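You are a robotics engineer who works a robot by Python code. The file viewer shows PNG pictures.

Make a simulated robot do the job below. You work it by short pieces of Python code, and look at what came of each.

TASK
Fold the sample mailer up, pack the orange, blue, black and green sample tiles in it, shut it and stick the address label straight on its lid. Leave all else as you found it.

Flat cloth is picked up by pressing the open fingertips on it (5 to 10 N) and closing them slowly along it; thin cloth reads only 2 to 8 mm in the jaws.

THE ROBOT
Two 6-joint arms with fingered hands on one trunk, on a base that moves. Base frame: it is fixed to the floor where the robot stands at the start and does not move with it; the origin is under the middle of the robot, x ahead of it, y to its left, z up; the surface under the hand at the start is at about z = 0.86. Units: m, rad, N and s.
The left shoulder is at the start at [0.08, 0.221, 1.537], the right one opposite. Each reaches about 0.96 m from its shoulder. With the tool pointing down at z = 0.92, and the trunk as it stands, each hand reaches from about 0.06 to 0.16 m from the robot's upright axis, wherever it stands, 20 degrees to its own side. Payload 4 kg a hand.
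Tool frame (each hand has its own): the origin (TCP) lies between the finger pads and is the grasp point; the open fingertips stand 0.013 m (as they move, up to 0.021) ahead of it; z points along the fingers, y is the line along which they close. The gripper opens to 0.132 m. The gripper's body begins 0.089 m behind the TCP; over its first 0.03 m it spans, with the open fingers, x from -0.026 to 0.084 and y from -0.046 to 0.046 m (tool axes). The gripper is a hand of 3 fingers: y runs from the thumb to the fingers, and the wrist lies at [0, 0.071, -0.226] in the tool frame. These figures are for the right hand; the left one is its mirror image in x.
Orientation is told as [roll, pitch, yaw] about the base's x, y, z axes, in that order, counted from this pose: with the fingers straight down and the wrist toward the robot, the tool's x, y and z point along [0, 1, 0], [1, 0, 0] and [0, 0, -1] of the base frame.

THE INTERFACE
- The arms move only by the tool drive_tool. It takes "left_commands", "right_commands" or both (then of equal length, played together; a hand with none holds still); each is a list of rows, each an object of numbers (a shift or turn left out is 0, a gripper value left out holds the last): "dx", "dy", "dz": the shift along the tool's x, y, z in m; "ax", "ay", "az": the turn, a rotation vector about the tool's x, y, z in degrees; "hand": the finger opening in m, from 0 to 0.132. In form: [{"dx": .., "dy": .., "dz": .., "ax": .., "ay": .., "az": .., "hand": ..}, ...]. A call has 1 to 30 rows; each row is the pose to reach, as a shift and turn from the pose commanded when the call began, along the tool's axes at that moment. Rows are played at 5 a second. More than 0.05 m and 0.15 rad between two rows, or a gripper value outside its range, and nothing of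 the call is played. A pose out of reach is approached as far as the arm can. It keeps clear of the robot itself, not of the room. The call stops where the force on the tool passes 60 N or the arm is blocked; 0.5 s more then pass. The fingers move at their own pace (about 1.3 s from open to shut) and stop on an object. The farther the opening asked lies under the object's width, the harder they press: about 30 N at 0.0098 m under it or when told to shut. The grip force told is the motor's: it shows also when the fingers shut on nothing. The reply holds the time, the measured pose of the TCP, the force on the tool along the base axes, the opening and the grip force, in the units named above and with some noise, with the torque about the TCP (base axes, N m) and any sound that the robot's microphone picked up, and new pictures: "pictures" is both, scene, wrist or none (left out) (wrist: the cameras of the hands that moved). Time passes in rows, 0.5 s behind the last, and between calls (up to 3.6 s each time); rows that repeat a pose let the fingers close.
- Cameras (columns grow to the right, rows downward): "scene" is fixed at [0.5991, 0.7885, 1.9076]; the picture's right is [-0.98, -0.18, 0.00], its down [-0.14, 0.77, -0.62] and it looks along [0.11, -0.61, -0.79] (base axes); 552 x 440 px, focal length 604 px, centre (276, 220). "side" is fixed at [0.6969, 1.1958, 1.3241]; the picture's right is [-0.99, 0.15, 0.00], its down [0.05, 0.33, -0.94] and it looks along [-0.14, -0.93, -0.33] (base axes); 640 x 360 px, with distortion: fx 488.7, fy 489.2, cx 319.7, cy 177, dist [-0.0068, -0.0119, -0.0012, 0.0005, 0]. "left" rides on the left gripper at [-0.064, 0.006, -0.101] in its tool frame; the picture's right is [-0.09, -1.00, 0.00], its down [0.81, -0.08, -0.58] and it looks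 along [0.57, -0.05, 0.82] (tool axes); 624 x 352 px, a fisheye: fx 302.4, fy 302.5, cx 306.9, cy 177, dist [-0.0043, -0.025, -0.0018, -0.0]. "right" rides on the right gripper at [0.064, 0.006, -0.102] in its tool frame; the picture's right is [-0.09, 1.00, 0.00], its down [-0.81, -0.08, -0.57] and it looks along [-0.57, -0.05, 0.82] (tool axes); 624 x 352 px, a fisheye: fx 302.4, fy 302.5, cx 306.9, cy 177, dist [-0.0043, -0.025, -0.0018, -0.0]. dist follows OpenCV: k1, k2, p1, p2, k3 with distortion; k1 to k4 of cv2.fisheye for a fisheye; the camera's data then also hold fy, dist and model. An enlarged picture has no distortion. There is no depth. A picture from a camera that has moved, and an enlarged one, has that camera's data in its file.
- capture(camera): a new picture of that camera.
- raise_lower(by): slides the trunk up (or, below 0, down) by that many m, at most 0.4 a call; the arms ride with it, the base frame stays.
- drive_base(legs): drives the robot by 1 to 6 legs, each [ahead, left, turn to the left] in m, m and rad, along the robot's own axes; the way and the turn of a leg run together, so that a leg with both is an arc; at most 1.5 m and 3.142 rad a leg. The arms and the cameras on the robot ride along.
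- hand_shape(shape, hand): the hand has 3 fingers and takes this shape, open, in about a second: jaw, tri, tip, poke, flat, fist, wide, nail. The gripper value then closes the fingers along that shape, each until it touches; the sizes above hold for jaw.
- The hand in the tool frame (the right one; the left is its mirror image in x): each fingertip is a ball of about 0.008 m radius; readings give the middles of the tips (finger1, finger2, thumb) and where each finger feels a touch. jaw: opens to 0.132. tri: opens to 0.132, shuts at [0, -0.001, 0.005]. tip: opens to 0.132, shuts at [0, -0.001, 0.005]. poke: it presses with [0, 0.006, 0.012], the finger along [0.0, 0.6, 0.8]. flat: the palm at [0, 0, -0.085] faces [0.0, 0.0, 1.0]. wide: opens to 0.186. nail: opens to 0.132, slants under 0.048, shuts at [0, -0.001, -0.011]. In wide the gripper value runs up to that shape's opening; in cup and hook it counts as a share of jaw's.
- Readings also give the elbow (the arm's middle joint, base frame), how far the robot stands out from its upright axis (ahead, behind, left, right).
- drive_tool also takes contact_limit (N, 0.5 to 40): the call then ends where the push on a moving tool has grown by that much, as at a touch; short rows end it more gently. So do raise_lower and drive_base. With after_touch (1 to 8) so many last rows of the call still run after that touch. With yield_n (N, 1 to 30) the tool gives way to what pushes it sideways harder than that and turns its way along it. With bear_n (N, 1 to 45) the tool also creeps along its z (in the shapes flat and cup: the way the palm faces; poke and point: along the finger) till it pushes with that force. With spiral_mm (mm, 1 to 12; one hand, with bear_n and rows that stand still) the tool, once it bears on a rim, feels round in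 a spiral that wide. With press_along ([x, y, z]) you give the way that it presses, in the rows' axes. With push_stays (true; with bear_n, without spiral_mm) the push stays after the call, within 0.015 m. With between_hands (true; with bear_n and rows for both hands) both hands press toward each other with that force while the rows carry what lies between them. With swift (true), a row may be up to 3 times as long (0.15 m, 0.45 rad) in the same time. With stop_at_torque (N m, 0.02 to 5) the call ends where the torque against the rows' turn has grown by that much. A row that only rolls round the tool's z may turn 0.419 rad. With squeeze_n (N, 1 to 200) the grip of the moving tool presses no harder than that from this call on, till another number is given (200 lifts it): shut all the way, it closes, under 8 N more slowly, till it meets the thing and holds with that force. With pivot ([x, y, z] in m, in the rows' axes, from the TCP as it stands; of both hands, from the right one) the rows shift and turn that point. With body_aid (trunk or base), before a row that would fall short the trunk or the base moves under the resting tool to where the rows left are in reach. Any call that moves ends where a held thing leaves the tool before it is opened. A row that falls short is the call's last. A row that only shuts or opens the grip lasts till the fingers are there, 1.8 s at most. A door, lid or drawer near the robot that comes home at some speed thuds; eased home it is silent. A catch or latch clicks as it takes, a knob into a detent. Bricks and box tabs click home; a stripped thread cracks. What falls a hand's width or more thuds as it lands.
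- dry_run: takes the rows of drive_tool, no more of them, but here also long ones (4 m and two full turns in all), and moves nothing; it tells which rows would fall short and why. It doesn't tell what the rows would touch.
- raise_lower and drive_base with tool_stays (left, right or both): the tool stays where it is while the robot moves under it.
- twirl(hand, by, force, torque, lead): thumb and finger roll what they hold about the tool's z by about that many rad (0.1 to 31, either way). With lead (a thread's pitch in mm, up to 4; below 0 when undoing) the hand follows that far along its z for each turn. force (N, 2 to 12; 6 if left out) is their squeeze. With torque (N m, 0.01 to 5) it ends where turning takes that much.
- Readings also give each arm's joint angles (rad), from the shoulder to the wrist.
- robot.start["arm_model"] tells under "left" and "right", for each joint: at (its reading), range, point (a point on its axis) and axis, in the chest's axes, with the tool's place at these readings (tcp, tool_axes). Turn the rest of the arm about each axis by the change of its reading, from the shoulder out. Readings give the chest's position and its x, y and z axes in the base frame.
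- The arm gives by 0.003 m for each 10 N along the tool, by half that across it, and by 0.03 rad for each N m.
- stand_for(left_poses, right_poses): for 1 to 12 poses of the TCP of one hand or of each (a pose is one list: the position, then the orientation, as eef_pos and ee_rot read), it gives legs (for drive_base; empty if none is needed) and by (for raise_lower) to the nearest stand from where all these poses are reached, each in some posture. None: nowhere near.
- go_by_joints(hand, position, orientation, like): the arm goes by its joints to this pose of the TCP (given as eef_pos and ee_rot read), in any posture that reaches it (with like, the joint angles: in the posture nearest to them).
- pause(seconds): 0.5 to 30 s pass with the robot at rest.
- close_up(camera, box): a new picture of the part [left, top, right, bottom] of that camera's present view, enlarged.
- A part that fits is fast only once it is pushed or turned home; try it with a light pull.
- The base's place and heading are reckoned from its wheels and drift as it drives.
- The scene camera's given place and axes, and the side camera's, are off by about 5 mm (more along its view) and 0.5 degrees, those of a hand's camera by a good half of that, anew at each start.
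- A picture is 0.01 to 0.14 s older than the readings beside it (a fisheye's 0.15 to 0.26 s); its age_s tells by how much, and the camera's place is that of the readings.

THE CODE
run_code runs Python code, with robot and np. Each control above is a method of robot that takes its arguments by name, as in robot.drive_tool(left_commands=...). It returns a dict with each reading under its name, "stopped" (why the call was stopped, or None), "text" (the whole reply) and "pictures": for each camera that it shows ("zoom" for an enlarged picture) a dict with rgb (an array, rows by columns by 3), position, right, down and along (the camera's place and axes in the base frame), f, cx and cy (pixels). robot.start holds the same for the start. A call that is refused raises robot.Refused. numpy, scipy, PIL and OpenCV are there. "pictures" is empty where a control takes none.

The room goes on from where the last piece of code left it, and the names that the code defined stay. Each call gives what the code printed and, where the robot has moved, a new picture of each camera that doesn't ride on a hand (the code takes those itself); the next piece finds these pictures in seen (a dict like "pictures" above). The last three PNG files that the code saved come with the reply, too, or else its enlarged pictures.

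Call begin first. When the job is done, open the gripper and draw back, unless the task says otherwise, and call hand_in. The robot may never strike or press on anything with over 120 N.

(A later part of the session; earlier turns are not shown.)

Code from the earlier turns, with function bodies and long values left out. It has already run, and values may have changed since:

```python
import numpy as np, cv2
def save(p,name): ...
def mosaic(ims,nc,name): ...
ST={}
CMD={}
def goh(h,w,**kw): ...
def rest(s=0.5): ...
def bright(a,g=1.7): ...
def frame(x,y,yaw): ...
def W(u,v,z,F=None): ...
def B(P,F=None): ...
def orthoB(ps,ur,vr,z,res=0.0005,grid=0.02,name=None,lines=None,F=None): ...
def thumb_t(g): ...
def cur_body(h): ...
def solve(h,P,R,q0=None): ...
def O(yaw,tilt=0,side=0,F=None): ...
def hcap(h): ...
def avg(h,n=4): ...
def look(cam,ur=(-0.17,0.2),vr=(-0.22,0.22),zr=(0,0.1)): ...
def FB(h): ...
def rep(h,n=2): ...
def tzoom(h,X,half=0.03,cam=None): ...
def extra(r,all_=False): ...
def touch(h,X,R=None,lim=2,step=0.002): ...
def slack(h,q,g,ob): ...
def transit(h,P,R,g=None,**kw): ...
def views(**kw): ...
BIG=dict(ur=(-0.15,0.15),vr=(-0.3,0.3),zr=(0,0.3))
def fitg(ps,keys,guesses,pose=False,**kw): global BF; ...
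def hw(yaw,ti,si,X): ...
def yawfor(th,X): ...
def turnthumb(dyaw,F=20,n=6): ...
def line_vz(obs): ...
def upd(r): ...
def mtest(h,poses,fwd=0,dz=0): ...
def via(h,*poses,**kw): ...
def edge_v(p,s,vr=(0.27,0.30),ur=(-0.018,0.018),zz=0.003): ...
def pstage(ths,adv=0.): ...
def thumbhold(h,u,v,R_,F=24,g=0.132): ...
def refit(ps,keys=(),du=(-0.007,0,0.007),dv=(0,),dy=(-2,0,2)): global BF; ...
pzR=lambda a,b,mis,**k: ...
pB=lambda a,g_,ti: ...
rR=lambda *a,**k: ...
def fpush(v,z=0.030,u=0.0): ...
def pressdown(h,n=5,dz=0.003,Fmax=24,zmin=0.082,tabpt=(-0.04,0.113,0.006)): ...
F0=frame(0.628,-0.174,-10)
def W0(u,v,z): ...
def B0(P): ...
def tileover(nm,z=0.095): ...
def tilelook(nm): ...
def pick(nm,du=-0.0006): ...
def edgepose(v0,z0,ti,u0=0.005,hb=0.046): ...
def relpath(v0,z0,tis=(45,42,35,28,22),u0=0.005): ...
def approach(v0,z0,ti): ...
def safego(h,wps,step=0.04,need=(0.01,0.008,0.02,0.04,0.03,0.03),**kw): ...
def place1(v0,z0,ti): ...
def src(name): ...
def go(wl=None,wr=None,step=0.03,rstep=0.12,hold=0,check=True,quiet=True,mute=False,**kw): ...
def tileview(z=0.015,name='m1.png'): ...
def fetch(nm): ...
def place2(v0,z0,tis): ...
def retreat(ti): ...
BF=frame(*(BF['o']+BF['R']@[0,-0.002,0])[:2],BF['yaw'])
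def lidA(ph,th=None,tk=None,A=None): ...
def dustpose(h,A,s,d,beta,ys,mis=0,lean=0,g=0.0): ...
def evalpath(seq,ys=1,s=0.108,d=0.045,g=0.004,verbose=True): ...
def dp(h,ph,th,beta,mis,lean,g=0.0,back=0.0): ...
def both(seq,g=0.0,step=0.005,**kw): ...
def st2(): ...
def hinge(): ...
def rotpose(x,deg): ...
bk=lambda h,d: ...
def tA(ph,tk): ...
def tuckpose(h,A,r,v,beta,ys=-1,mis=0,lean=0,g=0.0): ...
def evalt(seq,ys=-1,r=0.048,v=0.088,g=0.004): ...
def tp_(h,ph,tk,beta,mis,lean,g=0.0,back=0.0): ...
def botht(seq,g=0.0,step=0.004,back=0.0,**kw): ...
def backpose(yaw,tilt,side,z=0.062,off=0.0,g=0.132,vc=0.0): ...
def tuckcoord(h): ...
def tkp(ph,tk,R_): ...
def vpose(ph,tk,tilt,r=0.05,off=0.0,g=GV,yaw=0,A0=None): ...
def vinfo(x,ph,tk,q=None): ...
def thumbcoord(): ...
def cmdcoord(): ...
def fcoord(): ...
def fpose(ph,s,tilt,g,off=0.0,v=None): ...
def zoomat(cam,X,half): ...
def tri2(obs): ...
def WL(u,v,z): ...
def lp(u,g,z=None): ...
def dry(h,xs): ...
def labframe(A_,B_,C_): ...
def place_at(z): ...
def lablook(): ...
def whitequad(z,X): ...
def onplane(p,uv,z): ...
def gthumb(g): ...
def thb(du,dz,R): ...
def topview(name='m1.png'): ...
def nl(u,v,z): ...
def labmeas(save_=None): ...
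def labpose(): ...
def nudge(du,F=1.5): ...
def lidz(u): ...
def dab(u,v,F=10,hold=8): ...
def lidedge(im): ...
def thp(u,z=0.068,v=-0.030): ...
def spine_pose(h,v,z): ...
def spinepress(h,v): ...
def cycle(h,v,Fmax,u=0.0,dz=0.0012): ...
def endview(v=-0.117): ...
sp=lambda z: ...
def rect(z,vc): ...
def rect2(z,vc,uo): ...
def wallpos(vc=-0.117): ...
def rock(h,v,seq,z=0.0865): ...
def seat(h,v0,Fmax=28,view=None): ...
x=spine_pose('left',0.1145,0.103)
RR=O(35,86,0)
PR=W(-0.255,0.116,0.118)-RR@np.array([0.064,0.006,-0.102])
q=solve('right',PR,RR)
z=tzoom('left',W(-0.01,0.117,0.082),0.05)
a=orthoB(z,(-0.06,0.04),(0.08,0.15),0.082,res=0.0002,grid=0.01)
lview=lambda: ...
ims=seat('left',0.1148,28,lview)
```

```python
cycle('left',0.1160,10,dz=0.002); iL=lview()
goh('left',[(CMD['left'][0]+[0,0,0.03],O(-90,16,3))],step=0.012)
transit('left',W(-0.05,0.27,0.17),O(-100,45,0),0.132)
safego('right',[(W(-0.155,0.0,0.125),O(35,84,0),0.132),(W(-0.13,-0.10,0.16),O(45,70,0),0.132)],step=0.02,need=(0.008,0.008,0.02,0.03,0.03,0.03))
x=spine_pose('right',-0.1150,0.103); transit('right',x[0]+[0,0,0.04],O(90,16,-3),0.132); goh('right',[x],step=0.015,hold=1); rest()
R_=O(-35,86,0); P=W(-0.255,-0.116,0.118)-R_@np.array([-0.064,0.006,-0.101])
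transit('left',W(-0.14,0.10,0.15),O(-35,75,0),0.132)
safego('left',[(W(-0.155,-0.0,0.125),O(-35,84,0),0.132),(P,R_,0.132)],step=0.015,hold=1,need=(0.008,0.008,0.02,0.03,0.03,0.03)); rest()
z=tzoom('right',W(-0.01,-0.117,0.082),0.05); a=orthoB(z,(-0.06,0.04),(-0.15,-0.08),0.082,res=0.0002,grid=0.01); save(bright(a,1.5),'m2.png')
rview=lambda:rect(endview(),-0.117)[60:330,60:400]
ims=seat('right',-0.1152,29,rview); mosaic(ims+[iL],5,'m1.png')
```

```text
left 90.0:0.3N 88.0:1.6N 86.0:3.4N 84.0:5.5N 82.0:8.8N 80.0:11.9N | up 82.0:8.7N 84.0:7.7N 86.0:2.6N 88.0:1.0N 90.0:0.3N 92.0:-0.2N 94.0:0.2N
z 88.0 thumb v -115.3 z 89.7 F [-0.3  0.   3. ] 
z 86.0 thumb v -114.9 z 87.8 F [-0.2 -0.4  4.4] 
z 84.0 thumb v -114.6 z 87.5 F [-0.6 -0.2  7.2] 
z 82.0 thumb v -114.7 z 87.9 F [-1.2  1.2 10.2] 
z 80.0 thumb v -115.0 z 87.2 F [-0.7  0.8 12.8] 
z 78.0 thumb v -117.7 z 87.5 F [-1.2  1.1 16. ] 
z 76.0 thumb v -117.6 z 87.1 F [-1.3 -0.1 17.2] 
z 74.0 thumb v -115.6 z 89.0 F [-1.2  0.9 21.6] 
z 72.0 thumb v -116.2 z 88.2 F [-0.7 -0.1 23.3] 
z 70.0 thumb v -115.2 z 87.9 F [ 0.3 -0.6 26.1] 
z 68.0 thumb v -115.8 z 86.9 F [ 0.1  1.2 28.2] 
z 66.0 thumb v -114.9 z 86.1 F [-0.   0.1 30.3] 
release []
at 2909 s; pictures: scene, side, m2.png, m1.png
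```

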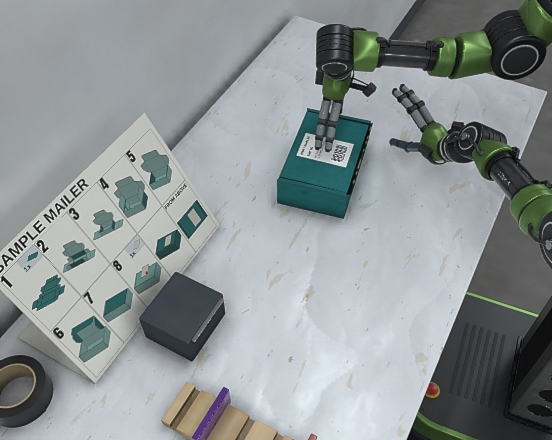

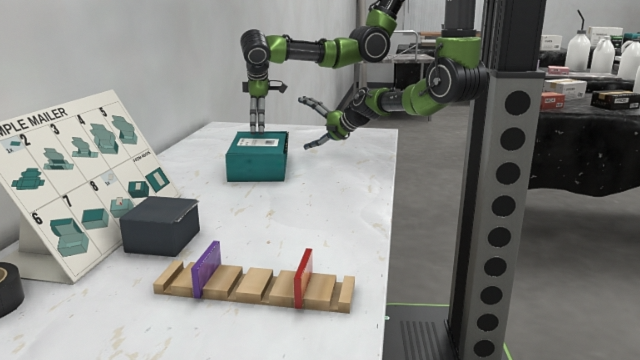

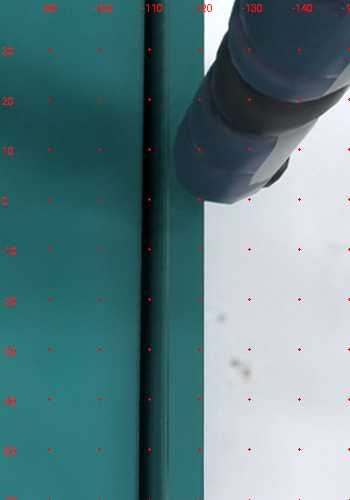

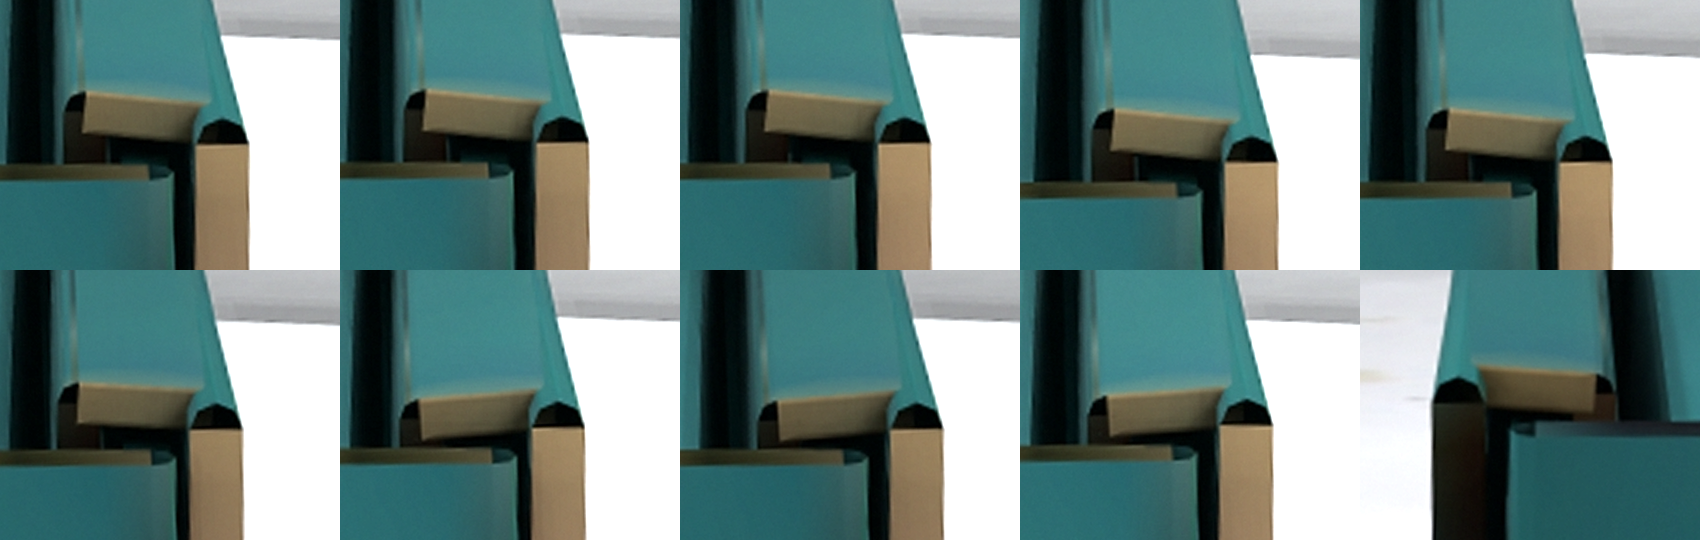

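```python
goh('right',[(CMD['right'][0]+[0,0,0.03],O(90,16,-3))],step=0.012)
transit('right',W(-0.09,-0.27,0.19),O(100,45,0),0.132)
safego('left',[(W(-0.155,0.0,0.125),O(-35,84,0),0.132),(W(-0.13,0.10,0.16),O(-45,70,0),0.132)],step=0.02,need=(0.008,0.008,0.02,0.03,0.03,0.03))
x=backpose(90,0,-3,off=0.014)
transit('left',x[0]+[0,0,0.06],x[1],x[2]); r=goh('left',[x],step=0.012,contact_limit=3,hold=1)
x=backpose(90,0,-3,off=0.002); goh('left',[x],step=0.003,hold=1)
r=goh('left',[(x[0]+BF['R']@[-0.018,0,0],)],step=0.001,hold=2,contact_limit=6); rep('left',1)
BF=frame(*(BF['o']+BF['R']@[-0.014,0,0])[:2],BF['yaw'])
ps=views(**BIG)+[hcap('left'),hcap('right')]; refit(ps,('front',),du=(-0.003,0,0.003),dy=(0,))
R_=O(0,36,0); g=0.068
def thp(u,z=0.068,v=-0.030): return (W(u,v,z)-R_@thumb_t(g),R_,g)
transit('right',thp(-0.122,0.08)[0],O(0,42,0),g); goh('right',[thp(-0.102)],step=0.005,hold=1); rest()
ok=touch('right',thp(-0.088)[0],lim=1.2,step=0.0015); rep('right',1)
u=B(CMD['right'][0]+R_@thumb_t(g))[0]
for k in range(10):
    u+=0.0015; goh('right',[thp(u)],step=0.001,hold=2); P,T,F=rep('right',1)
    if -(F@BF['R'])[0]>7.5: break
rest(2); ims=[bright(look('side',(-0.10,0.10),(0.0,0.13),(0.0,0.11))['rgb'],1.4)]
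goh('right',[thp(u-0.012)],step=0.0006,hold=1); goh('right',[thp(-0.115)],step=0.003,hold=1); goh('left',[(CMD['left'][0]+BF['R']@[0.012,0,0],)],step=0.002,hold=1); rest(2)
ims.append(bright(look('side',(-0.10,0.10),(0.0,0.13),(0.0,0.11))['rgb'],1.4)); mosaic(ims,1,'m1.png')
```

```text
left tcp [76.8 -0.1 67.7] f1 [95.7 72.4 63.5] f2 [70.5 74.2 62.3] th [ 71.7 -75.5  64.5] F [1.4 0.1 1. ] [None, [0.0195, 0.0703, -0.0134], [0.0096, -0.0685, -0.0118]]
refit: shift [-0.1  0.3] dyaw -0.34 {'front': 85.3} 1227 [1216, 1192, 1182]
right tcp [-58.9 -29.7  96.6] f1 [-22.  -18.  117.4] f2 [-22.4 -42.4 116.5] th [-91.4 -29.6  67. ] F [-1.3  0.1 -0. ] [None, None, [-0.0002, -0.0371, 0.0081]]
right tcp [-57.7 -30.5  95.9] f1 [-20.8 -18.8 116.7] f2 [-21.2 -43.1 115.7] th [-90.6 -31.4  66.8] F [-2.1  0.3 -0.8] [None, None, [0.0005, -0.0362, 0.0078]]
right tcp [-55.6 -28.6  96.8] f1 [-18.6 -16.9 117.6] f2 [-19.  -41.2 116.6] th [-88.4 -28.6  68.2] F [-2.4  0.2 -0.6] [None, None, [0.0006, -0.0373, 0.0081]]
right tcp [-53.8 -30.2  95.8] f1 [-16.8 -18.5 116.6] f2 [-17.3 -42.8 115.6] th [-86.7 -30.2  67.2] F [-2.4  0.1 -0.4] [None, None, [-0.0003, -0.0376, 0.0085]]
right tcp [-53.9 -29.8  95.4] f1 [-16.9 -18.1 116.2] f2 [-17.3 -42.4 115.2] th [-86.8 -29.8  66.8] F [-2.7  0.2 -0.4] [None, None, [-0.0007, -0.0371, 0.0071]]
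right tcp [-52.5 -30.5  96.7] f1 [-15.5 -18.7 117.3] f2 [-15.8 -43.  116.4] th [-85.5 -30.6  68.2] F [-4.3 -0.1  1.4] [None, None, [-0.0002, -0.0367, 0.0077]]
right tcp [-51.8 -30.   95.5] f1 [-14.7 -18.2 116.1] f2 [-15.1 -42.5 115.2] th [-84.6 -30.4  67.1] F [-4.7 -0.6  2. ] [None, None, [-0.0004, -0.0383, 0.0079]]
right tcp [-50.6 -30.7  96.4] f1 [-13.4 -18.9 116.9] f2 [-13.8 -43.2 116. ] th [-84.3 -30.9  68. ] F [-6.1  0.5  0.6] [None, None, [0.0002, -0.0377, 0.0078]]
right tcp [-51.2 -30.9  96. ] f1 [-14.1 -19.1 116.5] f2 [-14.5 -43.4 115.5] th [-84.2 -30.9  67.5] F [-6.9  0.2  0.2] [None, None, [-0.001, -0.0381, 0.0075]]
right tcp [-49.1 -29.1  95.2] f1 [-11.8 -17.3 115.6] f2 [-12.3 -41.7 114.7] th [-82.1 -29.2  66.8] F [-8.9  0.2  0.8] [None, None, [-0.0001, -0.0382, 0.0072]]
at 2977 s; pictures: scene, side, m1.png
```

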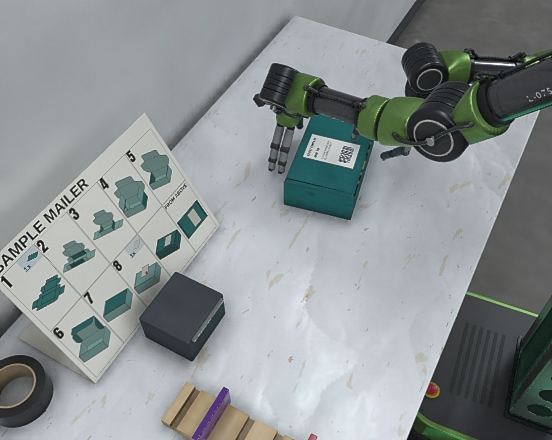

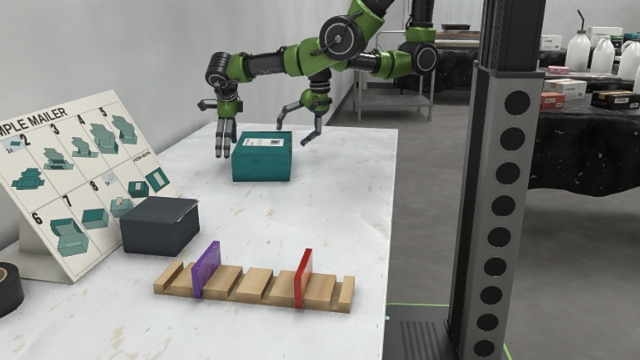

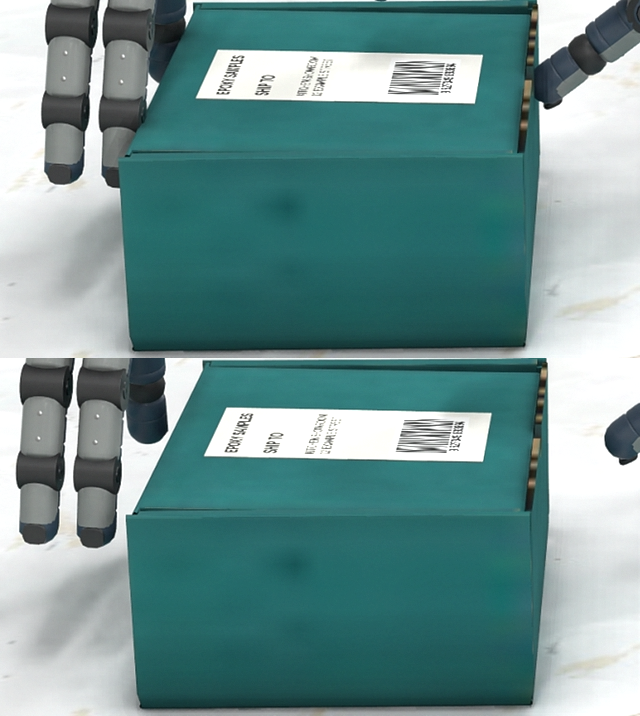

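```python
goh('left',[(CMD['left'][0]+[0,0,0.06],)],step=0.02)
goh('right',[(CMD['right'][0]+BF['R']@[-0.025,-0.02,0.04],O(0,48,0))],step=0.02)
transit('right',W(-0.09,-0.28,0.19),O(100,45,0),0.132)
transit('left',W(-0.155,0.40,0.20),O(-90,52,14),0.132)
rest(20); print(ST['left_finger_gap'],ST['right_finger_gap'],np.round(FB('left'),1),np.round(FB('right'),1))
ps=views(**BIG)+[hcap('left'),hcap('right')]; fitg(ps,['front'],[(89,),(86,)],pose=True)
z0=zoomat('scene',W(0,0,0.08),0.125); a=orthoB(z0,(-0.095,0.095),(-0.135,0.135),0.0785,res=0.0004,grid=0)
im=labpose(); print('lid back edge',round(lidedge(im),1),'moved %.3f'%np.linalg.norm(BF['o'][:2]-F0['o'][:2]))
mosaic([bright(a,1.15),bright(look('side',(-0.10,0.10),(0.0,0.13),(0.0,0.11))['rgb'],1.4)],2,'m1.png')
mosaic([robot.start['pictures'][k]['rgb'] for k in ('scene','side') if k in robot.start['pictures']],2,'m2.png')
```

```text
0.1315 0.1319 [ 0. -0.  0.] [0.  0.  0.1]
fit: shift [-0.4 -0.6] dyaw 0.26 {'front': 89.4} scores [947, 949]
near u -55.9 yaw 0.10 | far u 58.8 yaw 0.10 | left v 38.6
lid back edge 77.0 moved 0.027
at 3020 s; pictures: scene, side, m1.png, m2.png
```

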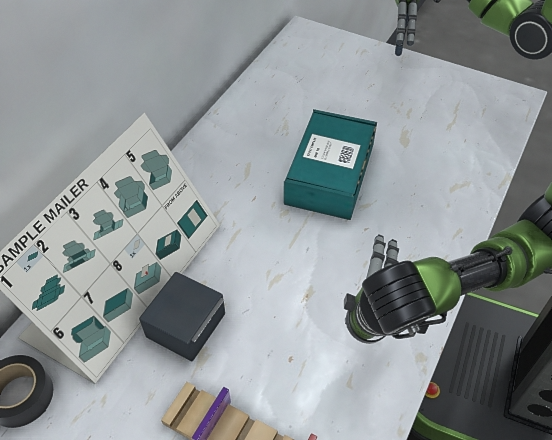

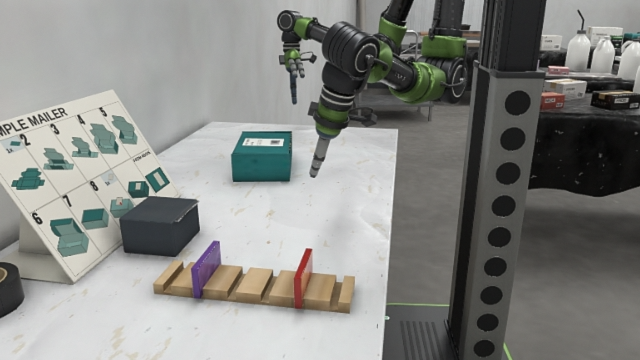

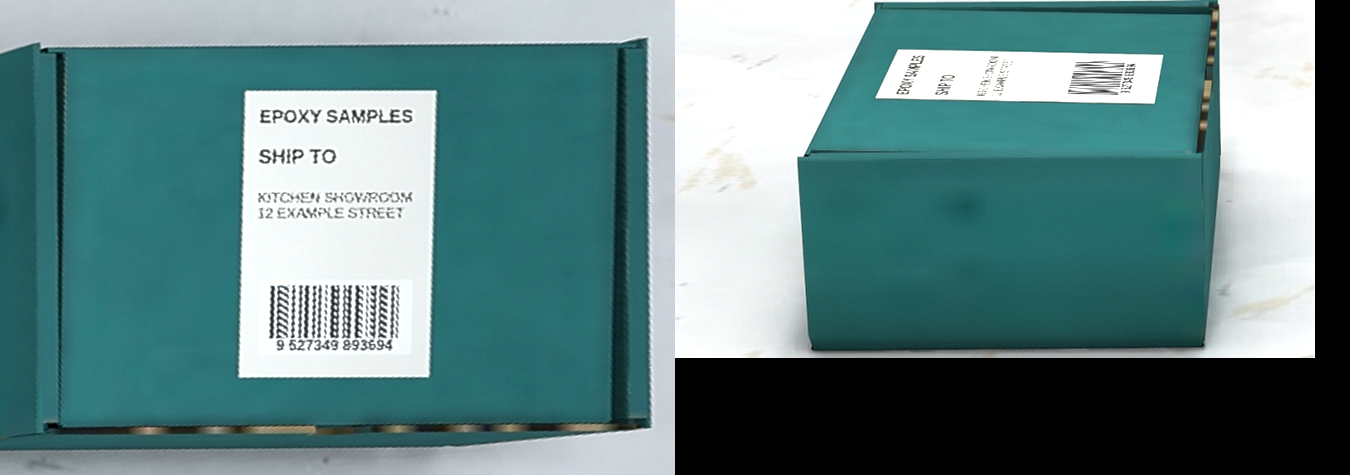

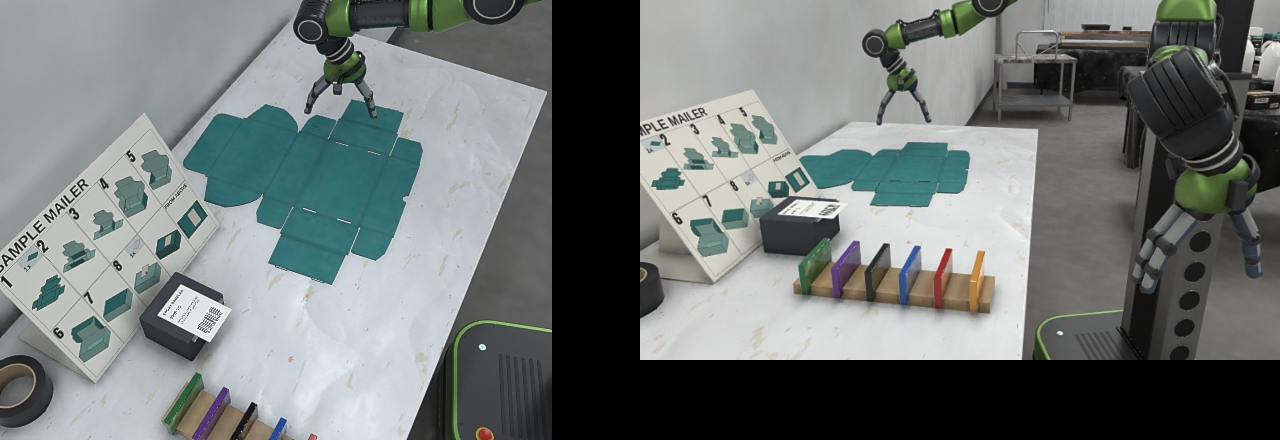

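Request:
hand_in()

```text
Handed in.
```

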